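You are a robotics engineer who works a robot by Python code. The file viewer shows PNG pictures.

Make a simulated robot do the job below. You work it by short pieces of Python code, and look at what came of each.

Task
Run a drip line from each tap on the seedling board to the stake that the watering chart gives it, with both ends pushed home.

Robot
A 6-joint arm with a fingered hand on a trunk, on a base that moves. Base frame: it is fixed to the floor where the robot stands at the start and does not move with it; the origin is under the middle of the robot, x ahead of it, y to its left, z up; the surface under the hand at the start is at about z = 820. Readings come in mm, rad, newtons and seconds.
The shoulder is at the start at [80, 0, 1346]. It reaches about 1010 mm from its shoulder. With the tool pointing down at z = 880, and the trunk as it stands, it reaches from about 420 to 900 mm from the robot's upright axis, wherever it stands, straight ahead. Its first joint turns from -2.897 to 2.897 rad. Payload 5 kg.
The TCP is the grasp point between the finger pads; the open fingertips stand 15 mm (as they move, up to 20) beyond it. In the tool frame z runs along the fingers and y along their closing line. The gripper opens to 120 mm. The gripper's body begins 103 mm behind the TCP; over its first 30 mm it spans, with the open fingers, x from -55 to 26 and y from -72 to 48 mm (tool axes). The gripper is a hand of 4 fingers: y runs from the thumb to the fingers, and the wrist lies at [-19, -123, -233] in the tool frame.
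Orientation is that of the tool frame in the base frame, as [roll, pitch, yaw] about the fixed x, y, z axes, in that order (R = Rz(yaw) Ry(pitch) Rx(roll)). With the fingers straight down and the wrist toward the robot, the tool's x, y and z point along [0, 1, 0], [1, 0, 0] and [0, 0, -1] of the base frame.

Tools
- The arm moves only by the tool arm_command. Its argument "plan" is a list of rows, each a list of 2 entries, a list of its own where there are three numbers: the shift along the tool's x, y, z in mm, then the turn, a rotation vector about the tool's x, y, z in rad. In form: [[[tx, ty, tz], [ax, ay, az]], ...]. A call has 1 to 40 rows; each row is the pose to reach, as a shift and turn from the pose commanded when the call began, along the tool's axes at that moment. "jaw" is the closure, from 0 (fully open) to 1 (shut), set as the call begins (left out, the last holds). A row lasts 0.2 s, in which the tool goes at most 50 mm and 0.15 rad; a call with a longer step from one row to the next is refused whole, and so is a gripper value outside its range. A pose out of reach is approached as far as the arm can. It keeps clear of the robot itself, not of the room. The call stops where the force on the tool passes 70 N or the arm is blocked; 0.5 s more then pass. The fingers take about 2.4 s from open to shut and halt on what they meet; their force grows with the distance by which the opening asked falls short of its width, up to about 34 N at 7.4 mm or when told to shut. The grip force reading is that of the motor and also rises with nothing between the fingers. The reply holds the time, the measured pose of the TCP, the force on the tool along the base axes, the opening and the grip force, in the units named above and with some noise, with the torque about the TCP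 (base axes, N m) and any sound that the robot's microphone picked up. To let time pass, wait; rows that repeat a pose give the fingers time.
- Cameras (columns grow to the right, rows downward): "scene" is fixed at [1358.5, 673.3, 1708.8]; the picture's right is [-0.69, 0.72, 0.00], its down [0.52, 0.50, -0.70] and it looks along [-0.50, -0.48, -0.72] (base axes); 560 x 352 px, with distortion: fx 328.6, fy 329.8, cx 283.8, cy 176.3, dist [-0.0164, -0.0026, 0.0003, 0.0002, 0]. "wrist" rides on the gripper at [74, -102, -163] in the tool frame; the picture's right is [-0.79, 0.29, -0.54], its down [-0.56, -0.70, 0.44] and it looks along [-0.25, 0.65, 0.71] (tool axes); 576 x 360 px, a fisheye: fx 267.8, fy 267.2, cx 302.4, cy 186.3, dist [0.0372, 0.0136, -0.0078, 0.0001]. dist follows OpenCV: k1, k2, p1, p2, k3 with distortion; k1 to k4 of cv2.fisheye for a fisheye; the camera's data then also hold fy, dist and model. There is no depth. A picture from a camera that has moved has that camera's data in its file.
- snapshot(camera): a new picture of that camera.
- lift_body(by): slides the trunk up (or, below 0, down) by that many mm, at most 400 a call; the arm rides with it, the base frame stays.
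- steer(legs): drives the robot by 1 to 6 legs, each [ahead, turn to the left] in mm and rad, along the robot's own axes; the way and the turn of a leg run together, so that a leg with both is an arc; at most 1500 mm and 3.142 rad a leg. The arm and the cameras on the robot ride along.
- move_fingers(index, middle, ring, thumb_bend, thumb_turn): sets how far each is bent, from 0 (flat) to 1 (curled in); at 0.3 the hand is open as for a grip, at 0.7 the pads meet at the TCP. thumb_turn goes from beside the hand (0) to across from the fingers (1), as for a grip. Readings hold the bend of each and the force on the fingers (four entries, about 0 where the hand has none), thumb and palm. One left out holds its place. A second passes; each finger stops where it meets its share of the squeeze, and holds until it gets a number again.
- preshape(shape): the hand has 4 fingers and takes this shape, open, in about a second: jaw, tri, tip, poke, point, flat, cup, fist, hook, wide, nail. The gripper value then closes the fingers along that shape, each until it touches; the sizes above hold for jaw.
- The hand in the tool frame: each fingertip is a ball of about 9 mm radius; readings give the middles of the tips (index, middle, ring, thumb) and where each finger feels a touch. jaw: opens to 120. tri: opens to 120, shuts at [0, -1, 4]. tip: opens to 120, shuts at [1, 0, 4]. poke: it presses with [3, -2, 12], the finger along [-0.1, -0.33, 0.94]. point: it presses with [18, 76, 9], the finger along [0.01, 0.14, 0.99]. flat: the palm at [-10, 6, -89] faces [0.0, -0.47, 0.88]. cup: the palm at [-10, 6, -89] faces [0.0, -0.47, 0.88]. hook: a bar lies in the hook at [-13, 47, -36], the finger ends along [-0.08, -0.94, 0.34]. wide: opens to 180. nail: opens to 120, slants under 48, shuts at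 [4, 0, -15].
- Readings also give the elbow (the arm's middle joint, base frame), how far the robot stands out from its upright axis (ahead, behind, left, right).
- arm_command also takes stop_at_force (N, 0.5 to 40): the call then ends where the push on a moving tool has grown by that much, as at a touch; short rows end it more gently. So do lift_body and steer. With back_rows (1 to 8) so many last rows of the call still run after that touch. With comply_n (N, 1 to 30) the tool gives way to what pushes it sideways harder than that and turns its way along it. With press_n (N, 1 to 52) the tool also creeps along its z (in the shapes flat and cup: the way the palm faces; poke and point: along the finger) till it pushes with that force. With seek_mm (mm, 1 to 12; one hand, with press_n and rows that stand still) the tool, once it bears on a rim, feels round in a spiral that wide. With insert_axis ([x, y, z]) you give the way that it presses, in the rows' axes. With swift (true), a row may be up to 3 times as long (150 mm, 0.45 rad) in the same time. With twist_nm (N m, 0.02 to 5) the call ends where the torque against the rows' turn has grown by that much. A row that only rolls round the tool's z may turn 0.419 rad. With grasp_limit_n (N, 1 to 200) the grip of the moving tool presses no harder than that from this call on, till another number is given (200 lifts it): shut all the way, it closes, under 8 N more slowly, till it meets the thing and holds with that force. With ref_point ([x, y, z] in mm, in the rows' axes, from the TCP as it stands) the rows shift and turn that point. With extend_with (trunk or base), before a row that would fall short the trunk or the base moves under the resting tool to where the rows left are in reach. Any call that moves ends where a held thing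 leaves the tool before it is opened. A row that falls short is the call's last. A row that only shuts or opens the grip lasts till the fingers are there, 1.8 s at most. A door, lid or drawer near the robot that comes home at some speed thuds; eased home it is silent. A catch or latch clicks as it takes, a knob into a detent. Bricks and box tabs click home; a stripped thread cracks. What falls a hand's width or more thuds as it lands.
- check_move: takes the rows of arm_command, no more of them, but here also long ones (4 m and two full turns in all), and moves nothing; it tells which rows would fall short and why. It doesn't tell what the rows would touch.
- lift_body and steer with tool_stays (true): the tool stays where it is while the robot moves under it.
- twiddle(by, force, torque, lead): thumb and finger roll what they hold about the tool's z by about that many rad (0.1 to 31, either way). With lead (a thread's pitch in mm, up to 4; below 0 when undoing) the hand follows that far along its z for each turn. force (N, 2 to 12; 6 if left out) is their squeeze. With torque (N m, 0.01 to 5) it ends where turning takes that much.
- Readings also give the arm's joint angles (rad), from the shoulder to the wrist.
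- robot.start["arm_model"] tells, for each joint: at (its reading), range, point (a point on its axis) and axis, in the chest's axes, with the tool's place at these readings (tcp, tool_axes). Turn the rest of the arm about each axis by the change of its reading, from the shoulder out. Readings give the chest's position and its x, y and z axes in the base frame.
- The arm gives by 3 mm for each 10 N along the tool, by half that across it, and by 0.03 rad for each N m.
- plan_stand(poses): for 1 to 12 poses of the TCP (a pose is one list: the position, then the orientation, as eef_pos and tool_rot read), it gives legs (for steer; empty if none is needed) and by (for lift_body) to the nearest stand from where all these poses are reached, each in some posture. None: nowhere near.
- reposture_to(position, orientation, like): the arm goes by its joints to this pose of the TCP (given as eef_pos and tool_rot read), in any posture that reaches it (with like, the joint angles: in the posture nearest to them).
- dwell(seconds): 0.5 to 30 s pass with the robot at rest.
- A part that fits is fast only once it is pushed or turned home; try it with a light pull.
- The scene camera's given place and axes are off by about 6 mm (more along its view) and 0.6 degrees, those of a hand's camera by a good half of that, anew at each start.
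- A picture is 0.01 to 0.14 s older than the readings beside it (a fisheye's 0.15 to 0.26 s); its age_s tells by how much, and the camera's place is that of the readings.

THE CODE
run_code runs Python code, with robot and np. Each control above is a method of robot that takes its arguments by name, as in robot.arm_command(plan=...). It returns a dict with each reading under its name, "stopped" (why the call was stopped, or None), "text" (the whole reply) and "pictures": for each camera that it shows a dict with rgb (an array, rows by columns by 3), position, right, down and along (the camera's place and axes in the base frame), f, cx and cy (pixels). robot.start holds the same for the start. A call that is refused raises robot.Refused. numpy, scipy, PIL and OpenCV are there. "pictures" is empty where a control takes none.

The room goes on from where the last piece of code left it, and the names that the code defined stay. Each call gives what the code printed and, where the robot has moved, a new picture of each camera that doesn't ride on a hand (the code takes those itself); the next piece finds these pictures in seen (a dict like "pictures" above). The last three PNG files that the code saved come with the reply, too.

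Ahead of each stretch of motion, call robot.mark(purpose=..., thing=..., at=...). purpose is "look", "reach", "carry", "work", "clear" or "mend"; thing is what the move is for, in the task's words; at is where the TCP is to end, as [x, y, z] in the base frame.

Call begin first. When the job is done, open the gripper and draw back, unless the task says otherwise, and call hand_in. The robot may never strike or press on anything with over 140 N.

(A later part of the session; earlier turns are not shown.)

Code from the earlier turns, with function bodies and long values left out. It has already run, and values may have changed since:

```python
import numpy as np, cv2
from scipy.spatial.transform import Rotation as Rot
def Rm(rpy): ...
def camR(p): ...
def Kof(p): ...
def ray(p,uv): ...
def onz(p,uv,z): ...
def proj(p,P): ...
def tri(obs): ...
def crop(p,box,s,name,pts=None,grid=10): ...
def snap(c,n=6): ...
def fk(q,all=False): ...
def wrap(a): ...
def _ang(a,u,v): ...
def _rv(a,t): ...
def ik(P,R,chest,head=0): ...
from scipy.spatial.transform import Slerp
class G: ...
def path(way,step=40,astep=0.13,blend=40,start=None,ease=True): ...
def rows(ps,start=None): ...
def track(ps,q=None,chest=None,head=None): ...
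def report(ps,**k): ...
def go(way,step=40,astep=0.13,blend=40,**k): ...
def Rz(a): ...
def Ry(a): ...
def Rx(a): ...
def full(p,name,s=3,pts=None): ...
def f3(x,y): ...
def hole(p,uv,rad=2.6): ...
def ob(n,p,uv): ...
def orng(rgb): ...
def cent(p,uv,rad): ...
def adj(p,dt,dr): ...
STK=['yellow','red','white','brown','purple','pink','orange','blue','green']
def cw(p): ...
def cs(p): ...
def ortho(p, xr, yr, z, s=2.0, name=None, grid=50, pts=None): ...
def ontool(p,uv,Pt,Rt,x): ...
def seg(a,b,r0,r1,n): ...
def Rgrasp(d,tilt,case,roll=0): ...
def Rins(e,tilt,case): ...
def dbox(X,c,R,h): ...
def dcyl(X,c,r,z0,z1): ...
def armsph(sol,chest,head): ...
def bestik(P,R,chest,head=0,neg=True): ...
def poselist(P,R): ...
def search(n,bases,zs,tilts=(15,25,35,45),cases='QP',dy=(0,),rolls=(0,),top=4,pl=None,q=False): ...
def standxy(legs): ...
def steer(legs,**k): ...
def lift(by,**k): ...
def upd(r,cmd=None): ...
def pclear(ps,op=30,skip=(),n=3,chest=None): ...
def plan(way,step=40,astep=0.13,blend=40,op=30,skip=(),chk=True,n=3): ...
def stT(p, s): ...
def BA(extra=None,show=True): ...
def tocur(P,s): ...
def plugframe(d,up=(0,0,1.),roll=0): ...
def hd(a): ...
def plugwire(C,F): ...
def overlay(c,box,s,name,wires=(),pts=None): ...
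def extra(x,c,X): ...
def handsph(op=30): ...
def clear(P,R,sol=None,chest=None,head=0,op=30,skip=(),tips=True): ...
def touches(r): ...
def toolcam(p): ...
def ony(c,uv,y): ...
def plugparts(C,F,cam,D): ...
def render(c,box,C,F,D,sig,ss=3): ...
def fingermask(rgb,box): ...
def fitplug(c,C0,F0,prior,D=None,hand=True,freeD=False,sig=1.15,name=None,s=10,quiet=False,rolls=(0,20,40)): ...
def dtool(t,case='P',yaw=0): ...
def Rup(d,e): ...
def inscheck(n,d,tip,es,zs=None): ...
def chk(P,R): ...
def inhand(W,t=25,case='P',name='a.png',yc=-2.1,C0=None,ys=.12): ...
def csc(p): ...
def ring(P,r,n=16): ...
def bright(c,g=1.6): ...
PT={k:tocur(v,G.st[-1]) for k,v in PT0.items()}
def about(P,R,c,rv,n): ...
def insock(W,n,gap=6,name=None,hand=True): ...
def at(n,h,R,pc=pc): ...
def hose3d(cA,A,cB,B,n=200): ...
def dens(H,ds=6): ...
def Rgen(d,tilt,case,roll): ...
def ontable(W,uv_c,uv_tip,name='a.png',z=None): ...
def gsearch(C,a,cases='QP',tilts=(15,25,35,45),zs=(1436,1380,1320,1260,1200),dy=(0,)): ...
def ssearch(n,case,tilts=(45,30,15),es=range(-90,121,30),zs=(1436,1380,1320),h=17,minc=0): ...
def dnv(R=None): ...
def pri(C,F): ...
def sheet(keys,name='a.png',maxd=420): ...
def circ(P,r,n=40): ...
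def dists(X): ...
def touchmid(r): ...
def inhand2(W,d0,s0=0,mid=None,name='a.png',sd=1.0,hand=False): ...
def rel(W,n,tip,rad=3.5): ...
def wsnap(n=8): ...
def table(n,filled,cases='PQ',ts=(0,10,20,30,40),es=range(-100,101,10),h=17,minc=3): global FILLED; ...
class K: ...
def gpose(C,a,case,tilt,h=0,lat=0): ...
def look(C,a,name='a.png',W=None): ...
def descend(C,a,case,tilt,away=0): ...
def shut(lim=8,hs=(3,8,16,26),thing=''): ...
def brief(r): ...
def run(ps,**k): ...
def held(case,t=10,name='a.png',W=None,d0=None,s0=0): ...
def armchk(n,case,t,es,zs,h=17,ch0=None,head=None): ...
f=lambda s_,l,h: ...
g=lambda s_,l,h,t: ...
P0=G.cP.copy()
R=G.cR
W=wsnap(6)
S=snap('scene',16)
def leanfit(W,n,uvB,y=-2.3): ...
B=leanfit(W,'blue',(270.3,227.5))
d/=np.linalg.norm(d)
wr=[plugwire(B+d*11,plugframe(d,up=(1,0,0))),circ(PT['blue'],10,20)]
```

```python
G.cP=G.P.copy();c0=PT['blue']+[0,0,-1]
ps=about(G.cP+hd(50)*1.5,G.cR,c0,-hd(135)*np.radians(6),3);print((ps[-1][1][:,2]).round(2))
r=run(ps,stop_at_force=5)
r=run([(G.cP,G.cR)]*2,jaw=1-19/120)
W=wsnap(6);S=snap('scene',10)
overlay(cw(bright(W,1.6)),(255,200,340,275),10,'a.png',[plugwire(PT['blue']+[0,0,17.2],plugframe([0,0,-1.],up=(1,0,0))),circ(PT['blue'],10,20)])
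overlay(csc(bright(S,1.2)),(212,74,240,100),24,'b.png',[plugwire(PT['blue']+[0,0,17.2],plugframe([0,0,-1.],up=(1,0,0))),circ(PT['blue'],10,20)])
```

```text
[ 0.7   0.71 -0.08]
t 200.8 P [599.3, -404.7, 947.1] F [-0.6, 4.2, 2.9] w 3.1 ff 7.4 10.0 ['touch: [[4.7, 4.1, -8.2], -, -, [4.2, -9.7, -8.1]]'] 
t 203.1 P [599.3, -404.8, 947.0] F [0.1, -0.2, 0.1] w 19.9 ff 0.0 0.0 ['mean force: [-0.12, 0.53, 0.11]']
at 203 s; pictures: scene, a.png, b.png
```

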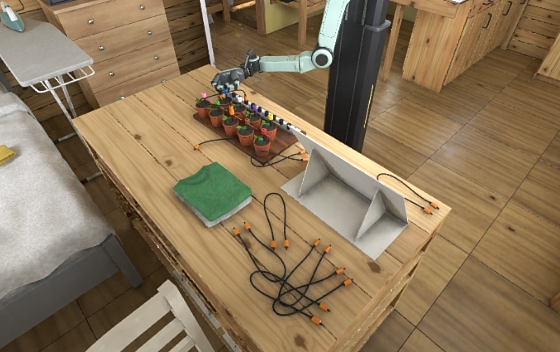

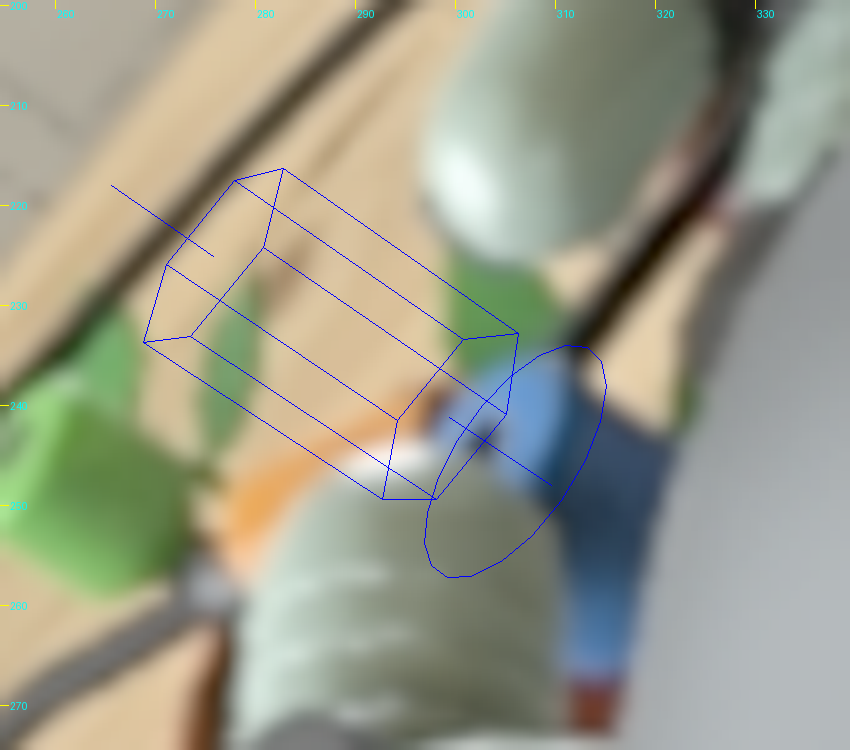

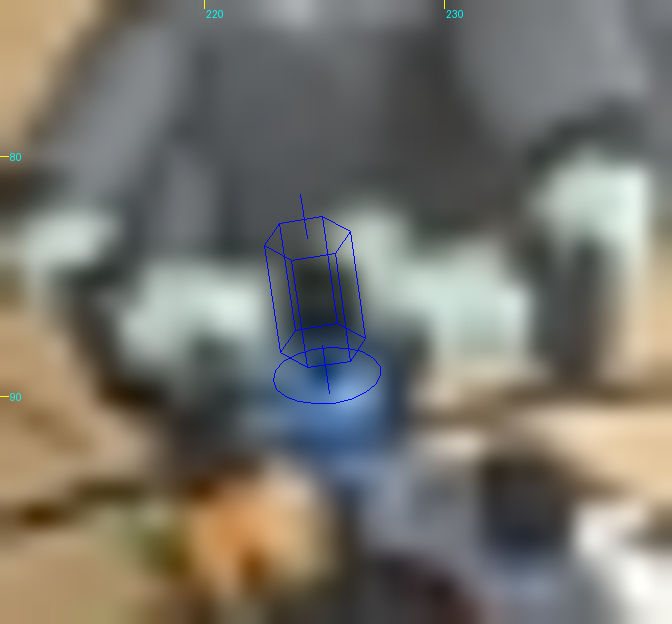

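```python
r=upd(robot.dwell(seconds=1.0))
W=wsnap(8);S=snap('scene',16)
crop(bright(W,1.3),(150,150,400,360),5,'a.png');crop(bright(S,1.2),(180,70,270,160),12,'b.png')
```

```text
at 204 s; pictures: scene, a.png, b.png
```

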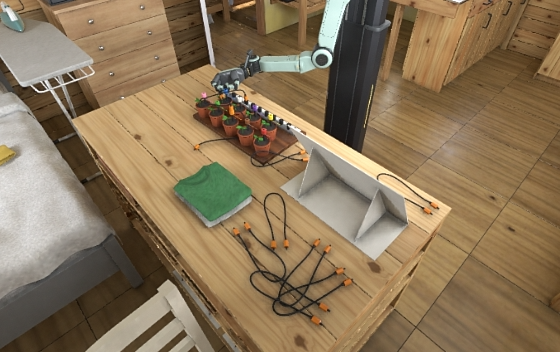

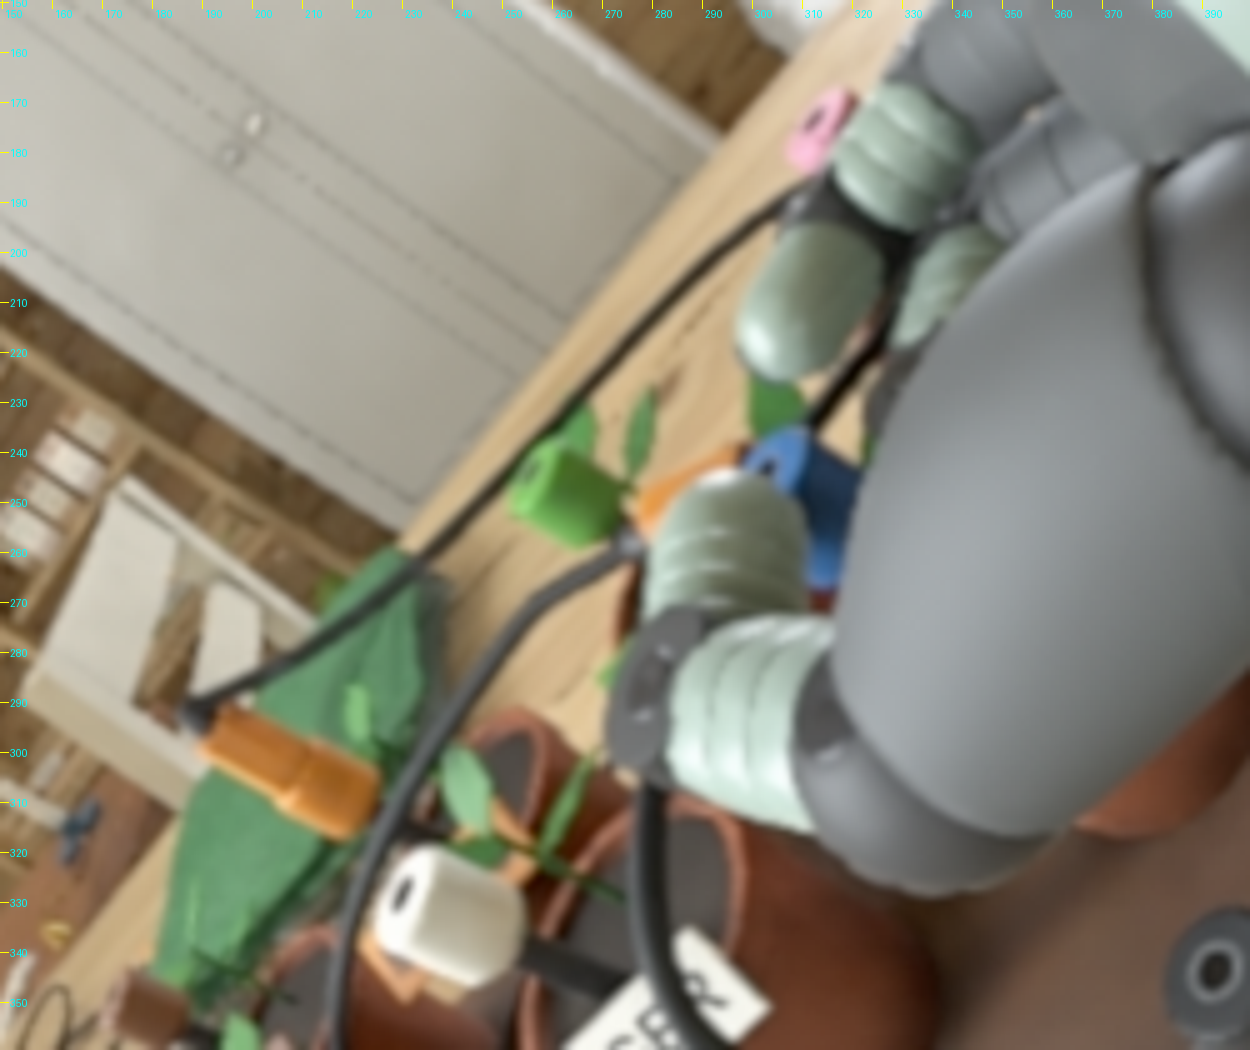

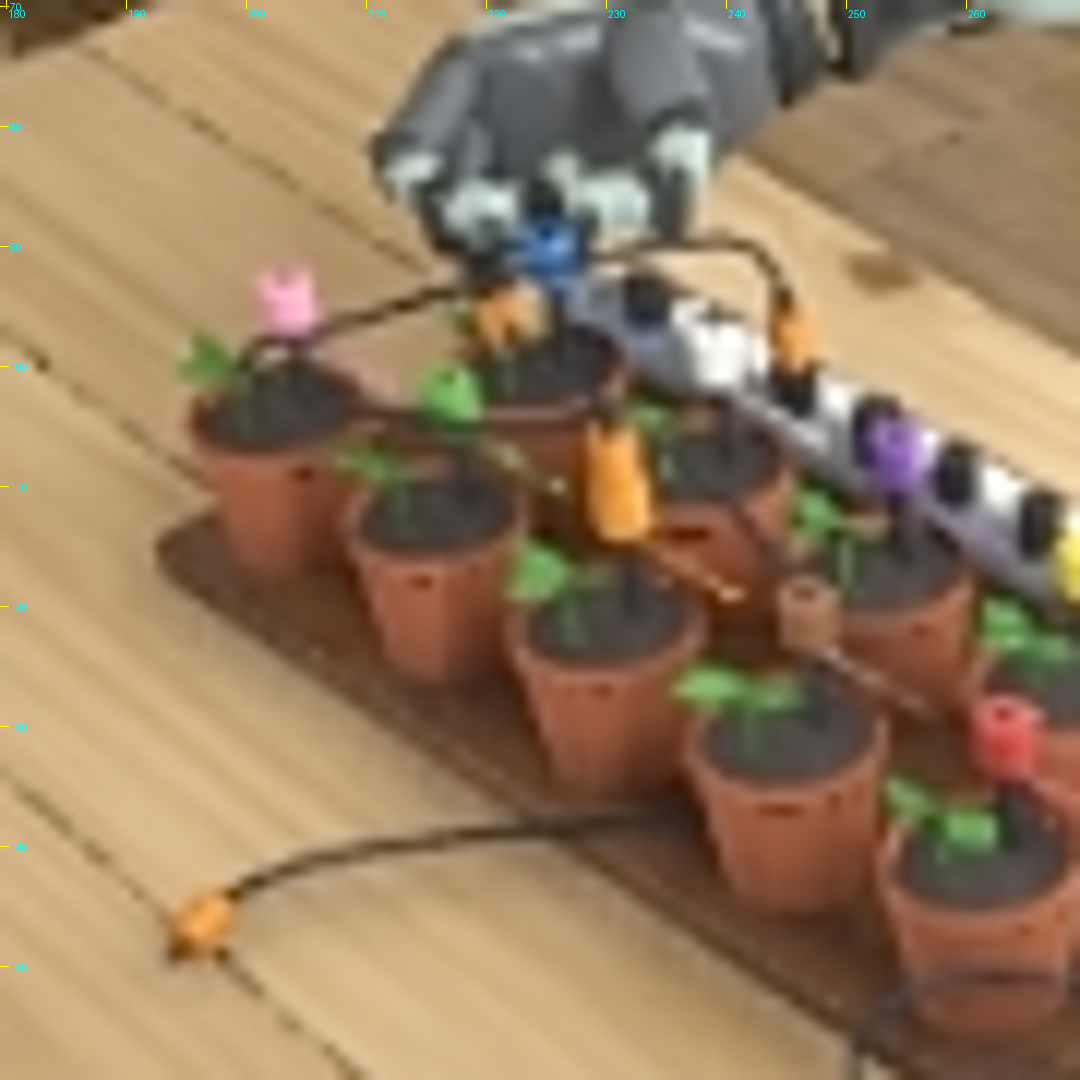

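```python
c=cw(W);s=csc(S)
print(tri([(c,(275,257.5)),(s,(222.6,97.6))]),tri([(c,(288.5,247.5)),(s,(222.1,95.3))]))
hose3d(c,[(267,262),(257,270),(246,286),(235,303),(224,322),(218,342)],s,[(222.6,97.6),(226,101),(231,105),(236,109),(241,112.5),(245,117)])
hose3d(c,[(325,219),(313,233),(280,310),(281,335),(290,355)],s,[(205,97.5),(210,95.8),(217,93.5),(224,92),(230,90.6),(238,89.8),(242,90.5),(244,93)])
crop(bright(S,1.3),(212,86,250,122),28,'a.png');crop(bright(W,1.5),(262,222,322,272),14,'b.png')
```

```text
(array([ 639.59, -372.61,  937.18]), [array([0.01, 0.3 ]), array([-0.06, -0.03])]) (array([ 629.16, -389.9 ,  937.17]), [array([0.09, 1.25]), array([-0.22, -0.14])])
[267. 262.] [(np.float64(0.2), [643.0, -364.0, 939.0])]
[257. 270.] [(np.float64(0.6), [647.0, -350.0, 941.0])]
[246. 286.] [(np.float64(1.3), [649.0, -328.0, 938.0])]
[235. 303.] [(np.float64(2.0), [650.0, -303.0, 935.0])]
[224. 322.] [(np.float64(2.9), [650.0, -274.0, 930.0])]
[218. 342.] [(np.float64(3.9), [646.0, -249.0, 922.0])]
[325. 219.] [(np.float64(1.9), [630.0, -430.0, 928.0])]
[313. 233.] [(np.float64(2.4), [619.0, -416.0, 934.0])]
[280. 310.] [(np.float64(4.8), [564.0, -368.0, 943.0])]
[281. 335.] [(np.float64(5.5), [549.0, -360.0, 939.0])]
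[290. 355.] [(np.float64(6.3), [539.0, -355.0, 930.0])]
at 204 s; pictures: a.png, b.png
```

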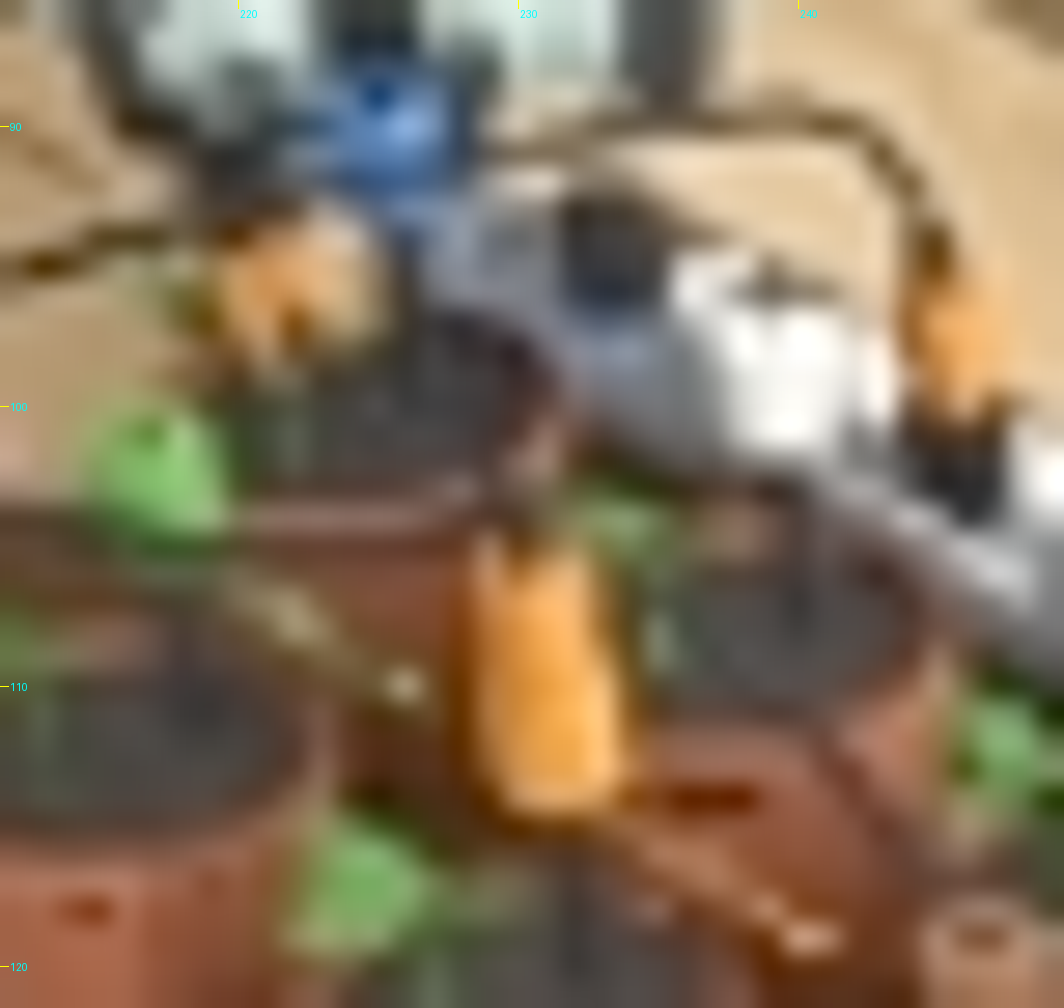

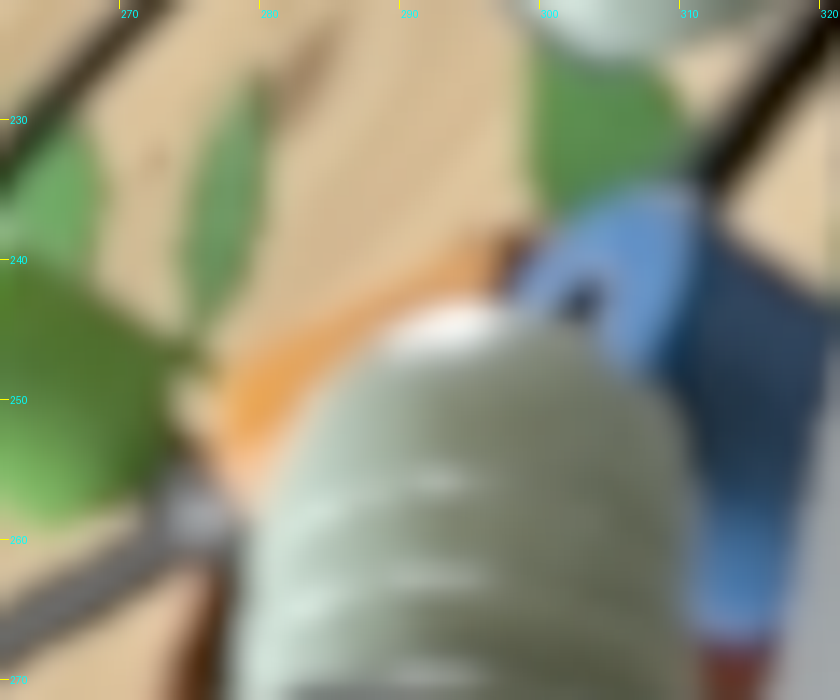

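```python
_d2=dists
def dists(X):
    D=_d2(X);D['labels']=np.min([dbox(X,PT[n]+[-22,0,-45],Ry(-45),np.array([12,28,1.5])) for n in STK],0);return D
HOSE={'D':dens(np.array([[525,-356,912.],[530,-355,925],[549,-360,940],[564,-368,943],[598,-396,939],[619,-416,934],[660,-462,915],[692,-466,915],[712,-420,930],[703,-360,941],[687,-311,954],[680,-266,975]])),
      'C':dens(np.array([[643,-364,939.],[649,-328,938],[650,-274,930],[646,-249,922],[655,-215,890]]))}
Cp=np.array([628.5,-388.5,937.])
for case,t in (('P',22),('P',10),('Q',40)):
    R=Rgrasp(238,t,case);P=Cp-4*hd(238)-R@np.array([4.5,-1.8,-11]);print(case,t,clear(P,R,op=28,skip=('leaf',),tips=False)[:3])
    for z in (1425,1360,1300):
        print('  ',z,[(s_[0].round(2).tolist(),round(s_[1],2)) for s_ in ik(P,R,np.r_[G.chest[:2],z],G.head)])
armchk('blue','P',20,(-35,-10,20,58),(1425,1360));print(G.q)
```

```text
P 22 [(4.7, 'h_C', 'hand'), (9.1, 'white', 'hand'), (16.0, 'h_D', 'hand')]
   1425 [([0.31, 0.93, 0.0, 0.53, -0.16, -2.18, -2.79], np.float64(-0.17)), ([0.31, 0.93, 0.0, 0.53, 2.98, 2.18, 0.35], np.float64(-0.17))]
   1360 [([0.31, 0.89, 0.0, 0.8, -0.2, -2.41, -2.84], np.float64(-0.4)), ([0.31, 0.89, 0.0, 0.8, 2.95, 2.41, 0.3], np.float64(-0.4))]
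   1300 [([0.31, 0.91, 0.0, 0.94, -0.24, -2.56, -2.9], np.float64(-0.55)), ([0.31, 0.91, 0.0, 0.94, 2.9, 2.56, 0.24], np.float64(-0.55))]
P 10 [(11.3, 'h_C', 'hand'), (14.3, 'h_D', 'hand'), (14.3, 'white', 'hand')]
   1425 [([0.37, 0.85, 0.0, 0.73, -0.02, -2.25, -2.89], np.float64(-0.24)), ([0.37, 0.85, 0.0, 0.73, 3.12, 2.25, 0.26], np.float64(-0.26))]
   1360 [([0.37, 0.85, 0.0, 0.93, -0.02, -2.44, -2.89], np.float64(-0.43)), ([0.37, 0.85, 0.0, 0.93, 3.12, 2.44, 0.25], np.float64(-0.43))]
   1300 [([0.37, 0.88, 0.0, 1.04, -0.03, -2.58, -2.9], np.float64(-0.58)), ([0.37, 0.88, 0.0, 1.04, 3.11, 2.58, 0.24], np.float64(-0.58))]
Q 40 [(15.9, 'h_D', 'hand'), (16.6, 'white', 'hand'), (19.2, 'h_C', 'hand')]
   1425 [([0.13, 0.23, 0.0, 1.71, -0.81, -1.49, 0.08], np.float64(0.52)), ([0.13, 0.23, 0.0, 1.71, 2.33, 1.49, -3.06], np.float64(-0.06))]
   1360 [([0.13, 0.28, 0.0, 1.84, -0.81, -1.61, -0.05], np.float64(0.4)), ([0.13, 0.28, 0.0, 1.84, 2.33, 1.61, 3.09], np.float64(-0.09))]
   1300 [([0.13, 0.35, 0.0, 1.92, -0.82, -1.72, -0.17], np.float64(0.28)), ([0.13, 0.35, 0.0, 1.92, 2.32, 1.72, 2.97], np.float64(0.03))]
blue P 20 -35 [(1425, 0.57, 'h_D', 180, [-0.1, 2.0, 1.1, -1.0, -2.4]), (1360, 0.45, 'h_D', 180, [-0.1, 2.1, 1.0, -1.1, -2.2])]
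blue P 20 -10 [(1425, 0.33, 't9', 194, [0.1, 1.7, 1.3, -1.5, -2.7]), (1360, 0.44, 'table', 173, [0.1, 1.9, 1.3, -1.6, -2.5])]
blue P 20 20 [(1425, 0.02, 'board', 185, [0.4, 1.3, 1.3, -2.0, -2.9]), (1360, -0.02, 'table', 165, [0.4, 1.5, 1.4, -2.0, -2.7])]
blue P 20 58 [(1360, -0.43, 'blue', 165, [0.8, 0.7, 1.1, -2.4, 3.0])]
[ 1.01  0.03  0.    1.45  1.54 -1.13 -0.12]
at 204 s; pictures: none, as the robot has not moved
```

```python
H_=HOSE;HOSE={};table('blue',['t7','orange'],cases='Q',ts=(0,10,20),minc=-99,es=range(-50,31,10));HOSE=H_
armchk('blue','Q',15,(-40,-25,-10),(1425,1360))
Rg=Rgrasp(238,25,'Q');Pg=Cp-4*hd(238)-Rg@np.array([4.5,-1.8,-10.5])
G.cP=G.P.copy()
sl=Slerp([0,1],Rot.from_matrix([G.cR,Rg]))
ps=plan([(G.cP+[-4,-4,22],sl(.03).as_matrix()),(G.cP+[5,3,45],sl(.45).as_matrix()),(Pg+[0,0,50],Rg),(Pg+[0,0,28],Rg)],step=14,astep=.14,blend=10,op=26,skip=('leaf',))
if ps:
    robot.mark(purpose='mend',thing='drip line C: pinch the tipped plug again',at=Pg.round().tolist())
    W1_=W; run(ps,jaw=1-27/120); W=wsnap(8);S=snap('scene',8)
    overlay(cw(W),(220,180,360,300),8,'a.png',[plugwire(Cp,plugframe(hd(238)))])
```

```text
blue Q 0 -50:-11 -40:-5 -30:3 -20:12 -10:16 0:13 10:10 20:8 30:6
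blue Q 10 -50:4 -40:10 -30:16 -20:24 -10:25 0:22 10:19 20:17 30:15
blue Q 20 -50:20 -40:20 -30:23 -20:28 -10:33 0:31 10:28 20:26 30:24
blue Q 15 -40 [(1425, 0.12, 'purple', 68, [-0.0, 1.7, -1.3, -1.3, 2.9]), (1360, 0.31, 'purple', 68, [-0.0, 1.8, -1.3, -1.4, 2.7])]
blue Q 15 -25 [(1425, 0.22, 't4', 98, [-0.2, 1.8, -1.3, -1.0, 2.8]), (1360, 0.43, 't4', 98, [-0.2, 2.0, -1.2, -1.1, 2.6])]
blue Q 15 -10 [(1425, 0.44, 't5', 128, [-0.3, 1.9, -1.1, -0.6, 2.6]), (1360, 0.51, 't5', 128, [-0.3, 2.1, -0.9, -0.7, 2.3])]
rows 18 margin 0.41 maxdq 0.15 elbow zmin 1020 qend [ 0.24  0.22  0.    1.88 -0.54 -1.55  0.04]
  clear [(10.8, 'blue', 'hand', 0), (13.3, 'labels', 'hand', 0), (15.9, 'h_D', 'hand', 0)]
t 208.1 P [626.3, -395.0, 955.6] F [0.9, 0.5, 0.2] w 26.8 ff 0.1 0.0 []
at 208 s; pictures: scene, a.png
```

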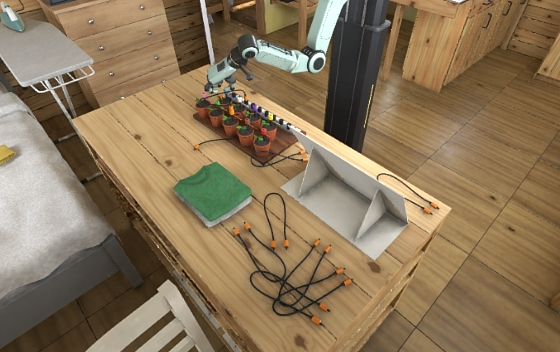

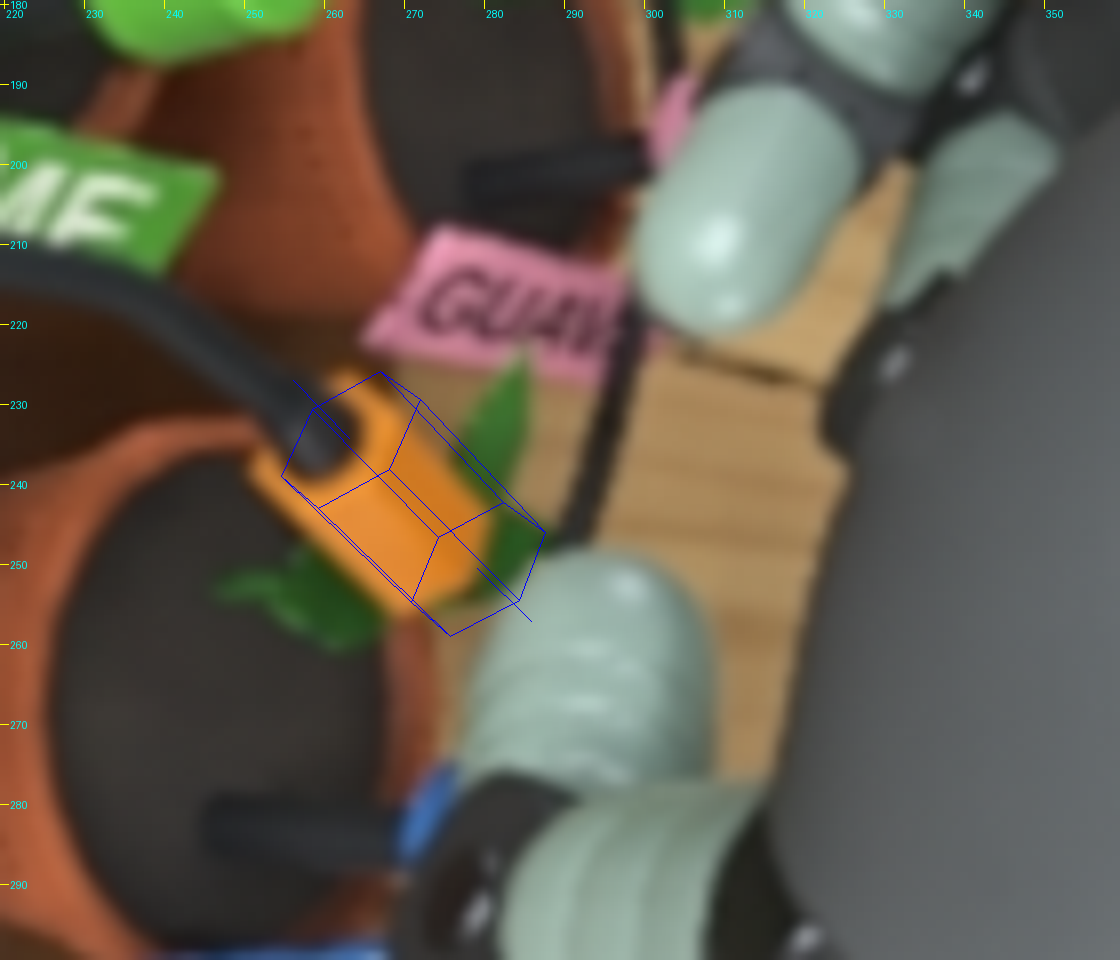

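```python
c=cw(W);c1=cw(W1_);s=csc(S)
def pri(C,F):
    return np.r_[(proj(c1,C)-[289.5,250])/2.0,(proj(c1,C-F[:,0]*17)-[275,257.5])/1.5,(proj(s,C)-[222.1,95.3])/.5]
C,F,cost=fitplug(c,onz(c,(266.5,241.5),936),plugframe(hd(238)),pri,hand=False,name='a.png',sig=1.2,rolls=(0,30),s=7)
print(pri(C,F).round(1),np.degrees(np.arctan2(F[1,0],F[0,0])))
overlay(cw(bright(W1_,1.5)),(262,222,322,272),10,'b.png',[plugwire(C,F)])
```

```text
fit cost 0.057 [np.float64(0.057), np.float64(0.078)] C [ 629.45 -386.34  933.18] d [-0.42 -0.88 -0.23] 
[ 0.   1.9 -0.1  1.9  0.7  2. ] -115.5085578385843
at 208 s; pictures: a.png, b.png
```

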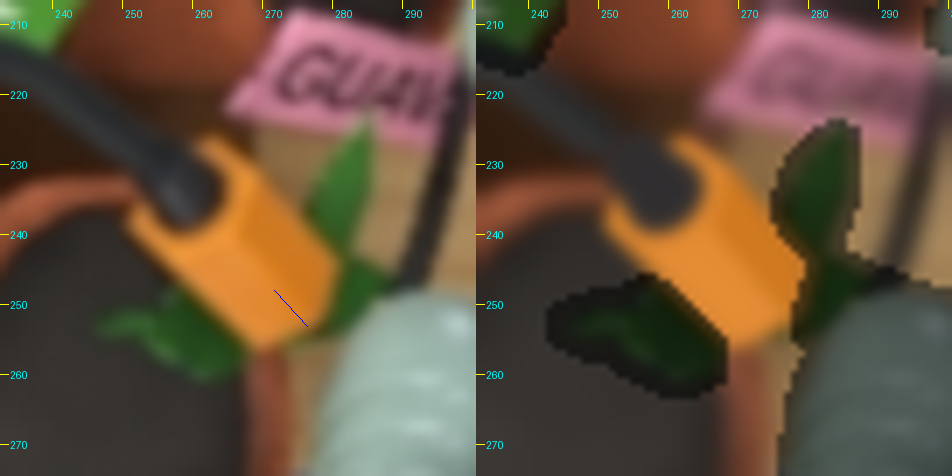

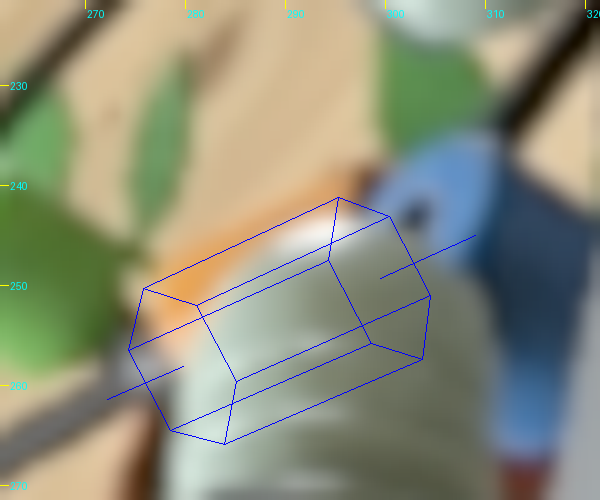

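```python
Cp=np.array([630,-385.6,934.]);dp=np.array([-.42,-.88,-.21]);dp/=np.linalg.norm(dp)
Rg=Rgen(dp,22,'Q',0);Pg=Cp-3.5*dp-Rg@np.array([4.5,-1.8,-10.3])
ps=plan([(Pg+[0,0,14],Rg),(Pg,Rg)],step=7,astep=.08,blend=5,op=26,skip=('leaf',))
off=(G.cP-G.P)*.7
r=run([(p+off,R) for p,R in ps],stop_at_force=3)
W=wsnap(6);overlay(cw(W),(250,190,340,275),8,'a.png',[plugwire(Cp,plugframe(dp))]);print(W['R'].T@(Cp-3.5*dp-W['P']))
```

```text
rows 7 margin 0.47 maxdq 0.09 elbow zmin 1030 qend [ 0.39  0.16  0.    1.91 -0.18 -1.43 -0.02]
  clear [(8.6, 'h_D', 'hand', 6), (18.9, 'h_C', 'hand', 6), (19.5, 'green', 'hand', 6)]
t 210.0 P [629.7, -388.6, 923.6] F [-1.1, -1.0, 0.0] w 26.8 ff 0.0 0.0 [] 
[  4.56  -2.41 -12.34]
at 210 s; pictures: scene, a.png
```

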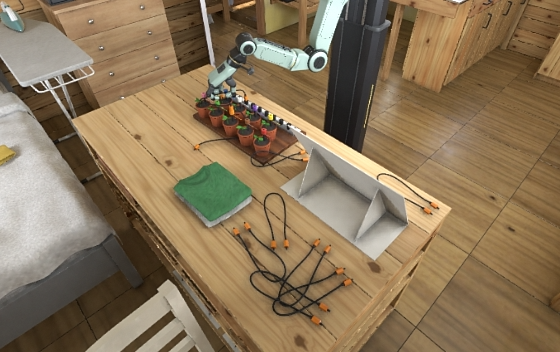

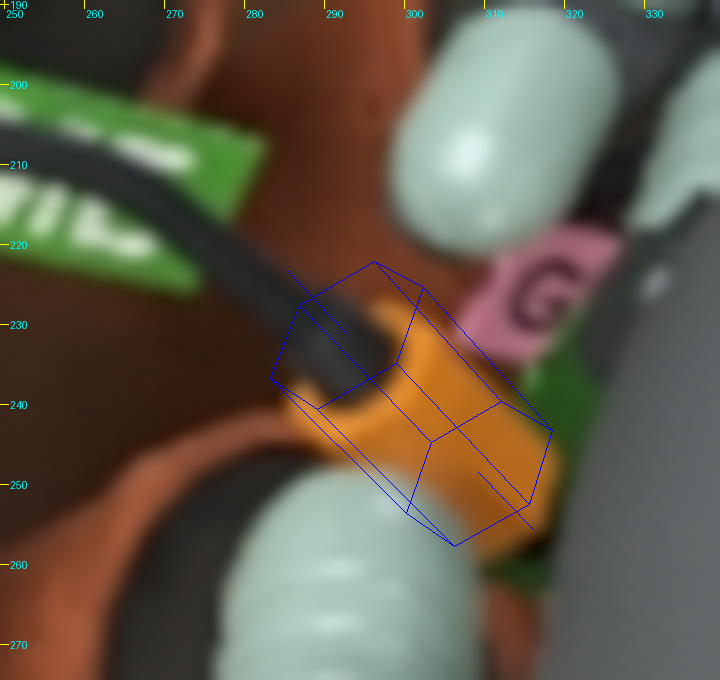

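```python
c2=cw(W);uh=proj(c,C)
def pri(C_,F_): return np.r_[(proj(c,C_)-uh)/.6,(F_[:,0]-F[:,0])/.06]
C2,F2,cost=fitplug(c2,Cp+[0,2,2],F,pri,hand=True,name='a.png',sig=1.2,rolls=(0,30),s=6)
print(pri(C2,F2).round(1),W['R'].T@(C2-3.5*F2[:,0]-W['P']),W['R'].T@F2[:,0])
```

```text
fit cost 0.180 [np.float64(0.182), np.float64(0.209)] C [ 627.24 -382.42  938.92] d [-0.28 -0.93 -0.25] 
[ 3.5  3.8  2.3 -0.8 -0.4] [  5.25  -6.82 -17.57] [-0.9   0.15  0.41]
at 210 s; pictures: a.png
```

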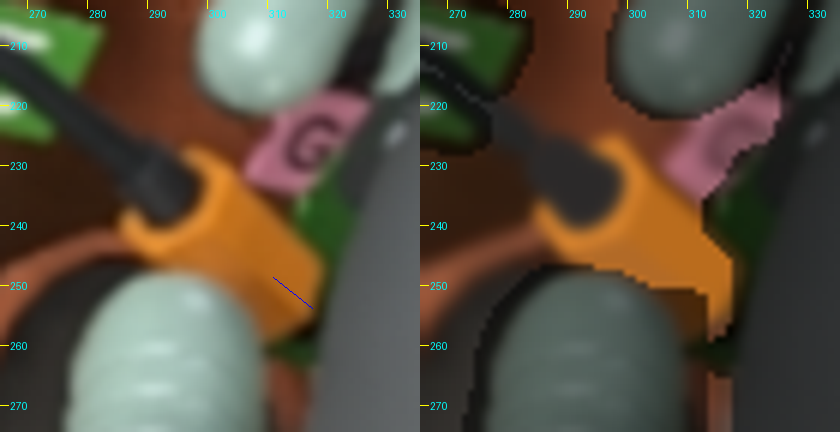

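```python
R=G.cR;P=G.cP+R@[0.5,-3,-3.5]
r=run([(P,R)]*2)
r=run([(P,R)]*3,jaw=1,grasp_limit_n=9)
robot.mark(purpose='carry',thing='drip line C, first end, to the blue stake',at=(P+[0,0,30]).round().tolist())
r=run([(P+[0,0,z],R) for z in(4,12,22,30)]);print(r['fingertips'])
held('Q',22,s0=-3)
```

```text
t 210.7 P [627.9, -387.2, 925.9] F [-0.4, 0.1, 0.5] w 26.8 ff 0.0 0.0 [] 
t 213.0 P [627.9, -387.2, 926.1] F [-0.4, 0.1, -0.2] w 5.5 ff 7.8 7.9 ['mean force: [0.0, 0.0, 0.03]', 'touch: [[0.1, 4.1, -6.9], -, -, [-0.2, -10.0, -6.4]]'] 
t 214.3 P [627.5, -388.3, 958.9] F [0.1, -0.9, -0.3] w 5.3 ff 7.7 7.8 ['touch: [[0.4, 3.9, -7.1], -, -, [-2.4, -10.0, -5.8]]'] 
[[4.7, 11.1, -14.3], [-12.5, -3.0, -69.3], [-33.2, -4.8, -77.8], [2.8, -16.3, -16.8]]
cost 0.363 C [  2.13  -2.51 -11.39] d [-0.96 -0.12  0.25] tilt 165.3 yaw -6.9 tip [-17.56  -4.96  -6.23] pinch along -1.7 off [ 0.51 -0.29  1.81]
at 214 s; pictures: scene, a.png
```

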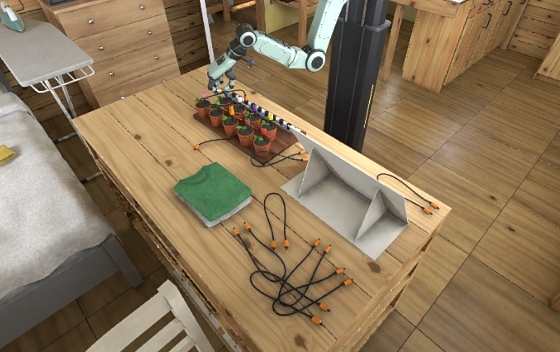

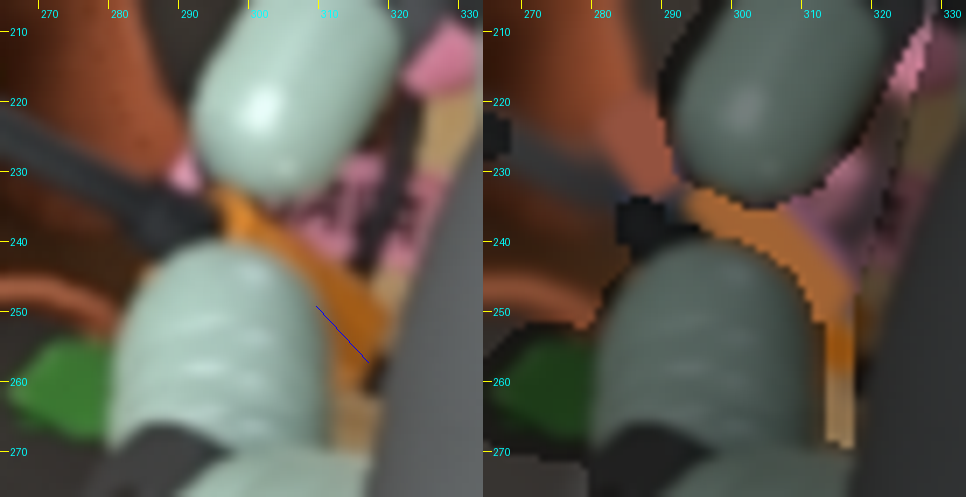

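```python
def byline(W,uvB,uv2,y=-2.6,name='a.png',box=(265,215,335,275)):
    tc=toolcam(W);B=ony(tc,uvB,y);T=ony(tc,uv2,y);d=(T-B)/np.linalg.norm(T-B)
    K.d=d;K.Ch=B+11*d;K.tip=B+31.5*d
    print('C',K.Ch.round(1),'tilt %.1f'%np.degrees(np.arctan2(d[2],abs(d[0]))),'tip',K.tip.round(1),'len %.1f'%np.linalg.norm(T-B))
    if name: overlay(toolcam(bright(W,1.3)),box,12,name,[plugwire(K.Ch,plugframe(d,up=(0,1.,0)))])
byline(K.W,(291.2,240.3),(319,260.5))
```

```text
C [-5.1 -2.6 -2.3] tilt 8.6 tip [-25.4  -2.6   0.8] len 29.8
at 214 s; pictures: a.png
```

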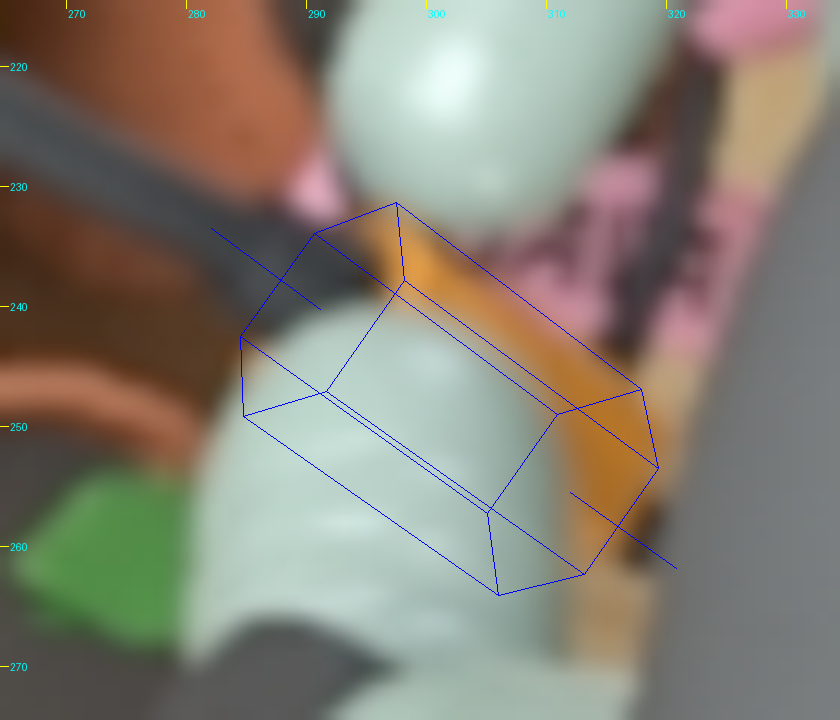

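```python
R=Rgen(hd(250),9,'Q',0);pt=np.array([0,-2.6,-3.]);Pb=PT['blue']+[0,0,7.2]-R@pt
print(clear(Pb-[0,0,6],R,op=8,skip=('leaf','blue'),tips=False)[:3])
robot.mark(purpose='mend',thing='seat the plug of line C deeper in the pinch',at=Pb.round().tolist())
ps=plan([(Pb+[0,0,18],R),(Pb+[0,0,6],R)],step=12,blend=8,op=8,skip=('leaf','blue'))
run(ps);W=wsnap(5);print((W['P']+W['R']@pt-PT['blue']).round(1));P0=G.cP+np.r_[(Pb-G.P)[:2],0]*.7
r=run([(P0-[0,0,z],R) for z in(2,4,6,8,10,12)],stop_at_force=2)
W=wsnap(5);print((W['P']+W['R']@pt-PT['blue']).round(1));overlay(cw(bright(W,1.3)),(255,210,335,280),10,'a.png',[circ(PT['blue'],10,20)])
```

```text
[(7.8, 'h_D', 'hand'), (38.6, 'labels', 'hand'), (44.8, 'h_C', 'hand')]
rows 6 margin 0.47 maxdq 0.05 elbow zmin 1028 qend [ 0.51  0.14  0.    2.03 -0.04 -1.51 -0.21]
  clear [(18.6, 'h_D', 'hand', 5), (31.9, 'h_C', 'hand', 0), (38.5, 'green', 'hand', 0)]
t 216.2 P [595.1, -411.0, 952.1] F [-0.2, 0.5, 0.0] w 5.3 ff 7.7 7.7 ['touch: [[-0.8, 4.2, -7.2], -, -, [-1.8, -9.7, -6.2]]'] 
[-1.2 -1.6 12.1]
t 217.6 P [596.1, -410.4, 948.6] F [0.7, -0.3, 1.5] w 5.3 ff 7.7 8.1 ['touch: [[-0.5, 4.6, -7.3], -, -, [-0.9, -10.5, -6.7]]'] stopped in row 4: the force on the tool changed by as much as was aske
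[2.4 0.6 6.6]
at 218 s; pictures: scene, a.png
```

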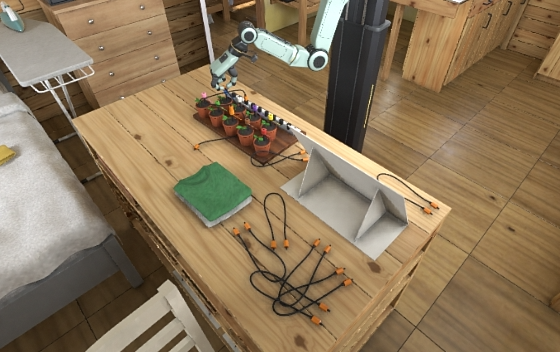

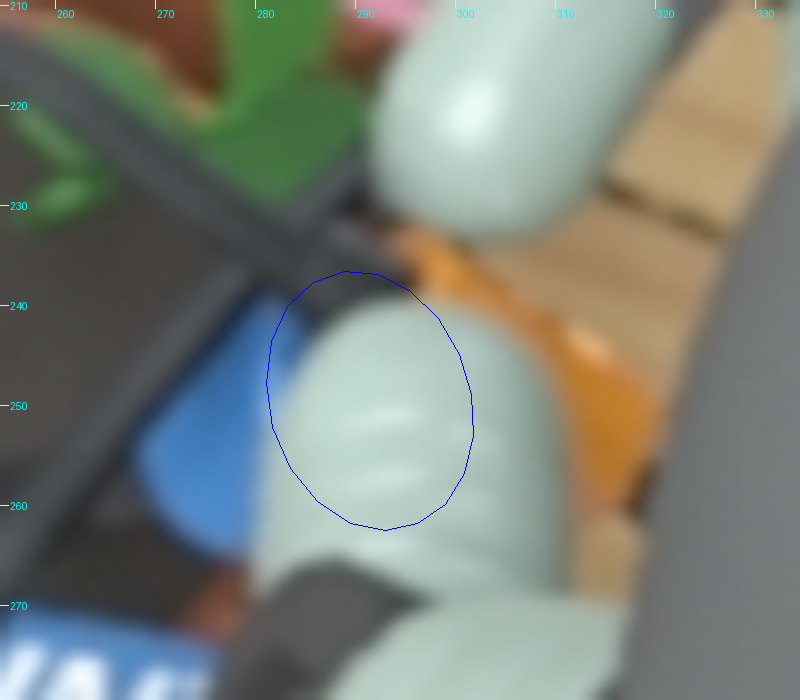

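```python
r=run([(G.cP,G.cR)]*6,grasp_limit_n=2,press_n=4,insert_axis=dnv())
print((G.P+G.R@pt-PT['blue']).round(1),r['fingertips'])
W=wsnap(5);overlay(cw(bright(W,1.3)),(255,210,335,280),10,'a.png',[circ(PT['blue'],10,20)])
```

```text
t 219.2 P [596.6, -408.3, 945.2] F [0.4, 1.2, 3.7] w 6.9 ff 3.2 3.9 ['mean force: [-0.25, 0.28, 2.6]', 'touch: [[0.2, 4.2, -7.2], -, -, [1.1, -10.7, -8.0]]'] 
[0.3 1.8 4.2] [[4.7, 11.1, -14.3], [-11.3, -4.3, -62.1], [-33.3, -7.7, -69.7], [2.8, -16.3, -16.8]]
at 219 s; pictures: scene, a.png
```

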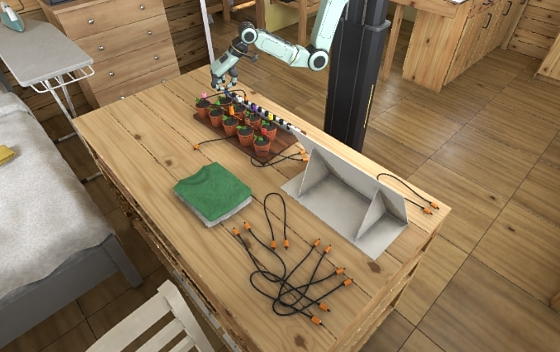

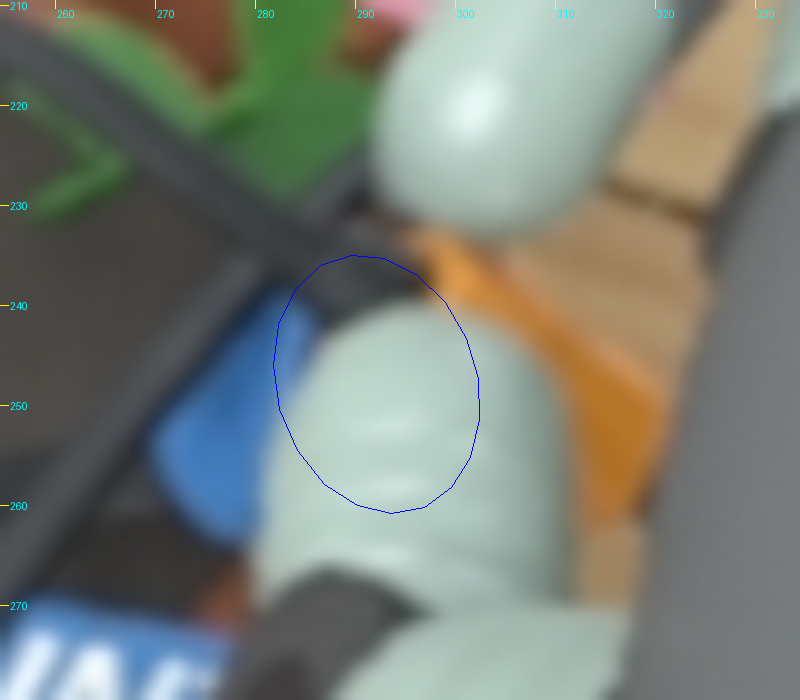

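```python
r=run([(G.cP,G.cR)]*4,press_n=7,insert_axis=dnv())
print((G.P+G.R@pt-PT['blue']).round(1),r['fingertips'])
P=G.cP.copy();R=G.cR
r=run([(P+[0,0,z],R) for z in(2,5,10,20,30)],grasp_limit_n=11)
K.W=W=wsnap(6);byline(W,(292.5,240.3),(320,260.5))
```

```text
t 220.2 P [595.4, -409.2, 945.6] F [-0.3, 0.4, 5.0] w 6.9 ff 3.9 5.4 ['mean force: [-0.24, 0.16, 4.47]', 'touch: [[0.0, 3.7, -7.4], -, -, [1.9, -10.7, -10.2]]'] 
[-0.9  0.9  4.6] [[4.7, 11.1, -14.3], [-10.9, -3.9, -60.5], [-33.3, -7.7, -69.7], [1.8, -16.7, -16.8]]
t 221.6 P [597.2, -409.5, 971.9] F [-0.5, 0.5, -0.9] w 5.2 ff 9.5 9.6 ['touch: [[-0.9, 3.6, -7.2], -, -, [-0.2, -10.8, -7.0]]'] 
C [-5.7 -2.6 -3.2] tilt 9.0 tip [-25.9  -2.6   0. ] len 29.7
at 222 s; pictures: scene, a.png
```

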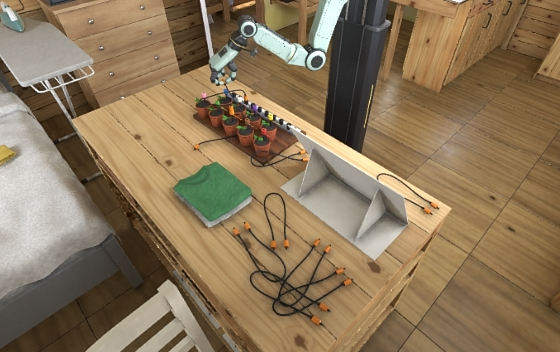

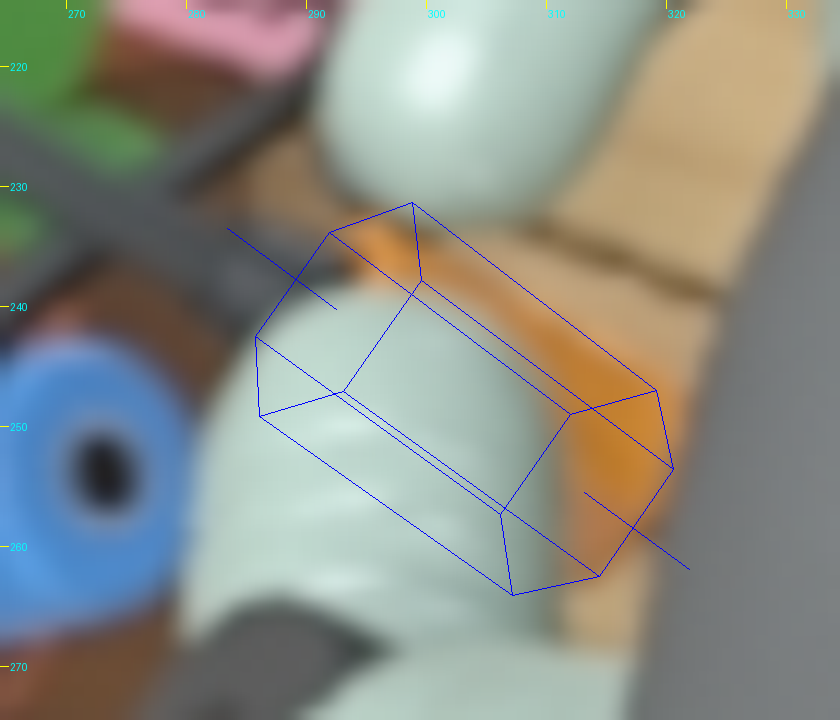

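```python
K.tip=np.array([-25.3,-2.6,-2.5]);tp=lambda n,h,R,dx=0,dy=0:(PT[n]+[dx,dy,h]-R@K.tip,R)
R=Rins(-16,5,'Q')
ps=plan([tp('blue',40,Rins(45,55,'Q')),tp('blue',35,Rins(0,38,'Q')),tp('blue',22,Rins(-16,16,'Q')),tp('blue',12,R)],step=14,astep=.13,blend=6,op=8,skip=('leaf','blue','h_C'))
if ps:
    robot.mark(purpose='carry',thing='drip line C, first end, to the blue stake',at=ps[-1][0].round().tolist())
    run(ps);K.W=W=wsnap(8);S=snap('scene',16)
    crop(bright(W,1.3),(255,205,345,280),11,'a.png',pts=proj(cw(W),PT['blue']))
    overlay(csc(bright(S,1.2)),(210,70,242,98),28,'b.png',[circ(PT['blue'],10,20),plugwire(W['P']+W['R']@(K.tip+[20.4,0,-1.4]),plugframe([0,0,-1.],up=(1,0,0)))])
```

```text
rows 20 margin -0.01 maxdq 0.32 elbow zmin 1017 qend [ 0.26 -0.24  0.    1.81 -1.46 -0.68  3.01]
at 222 s; pictures: scene
```

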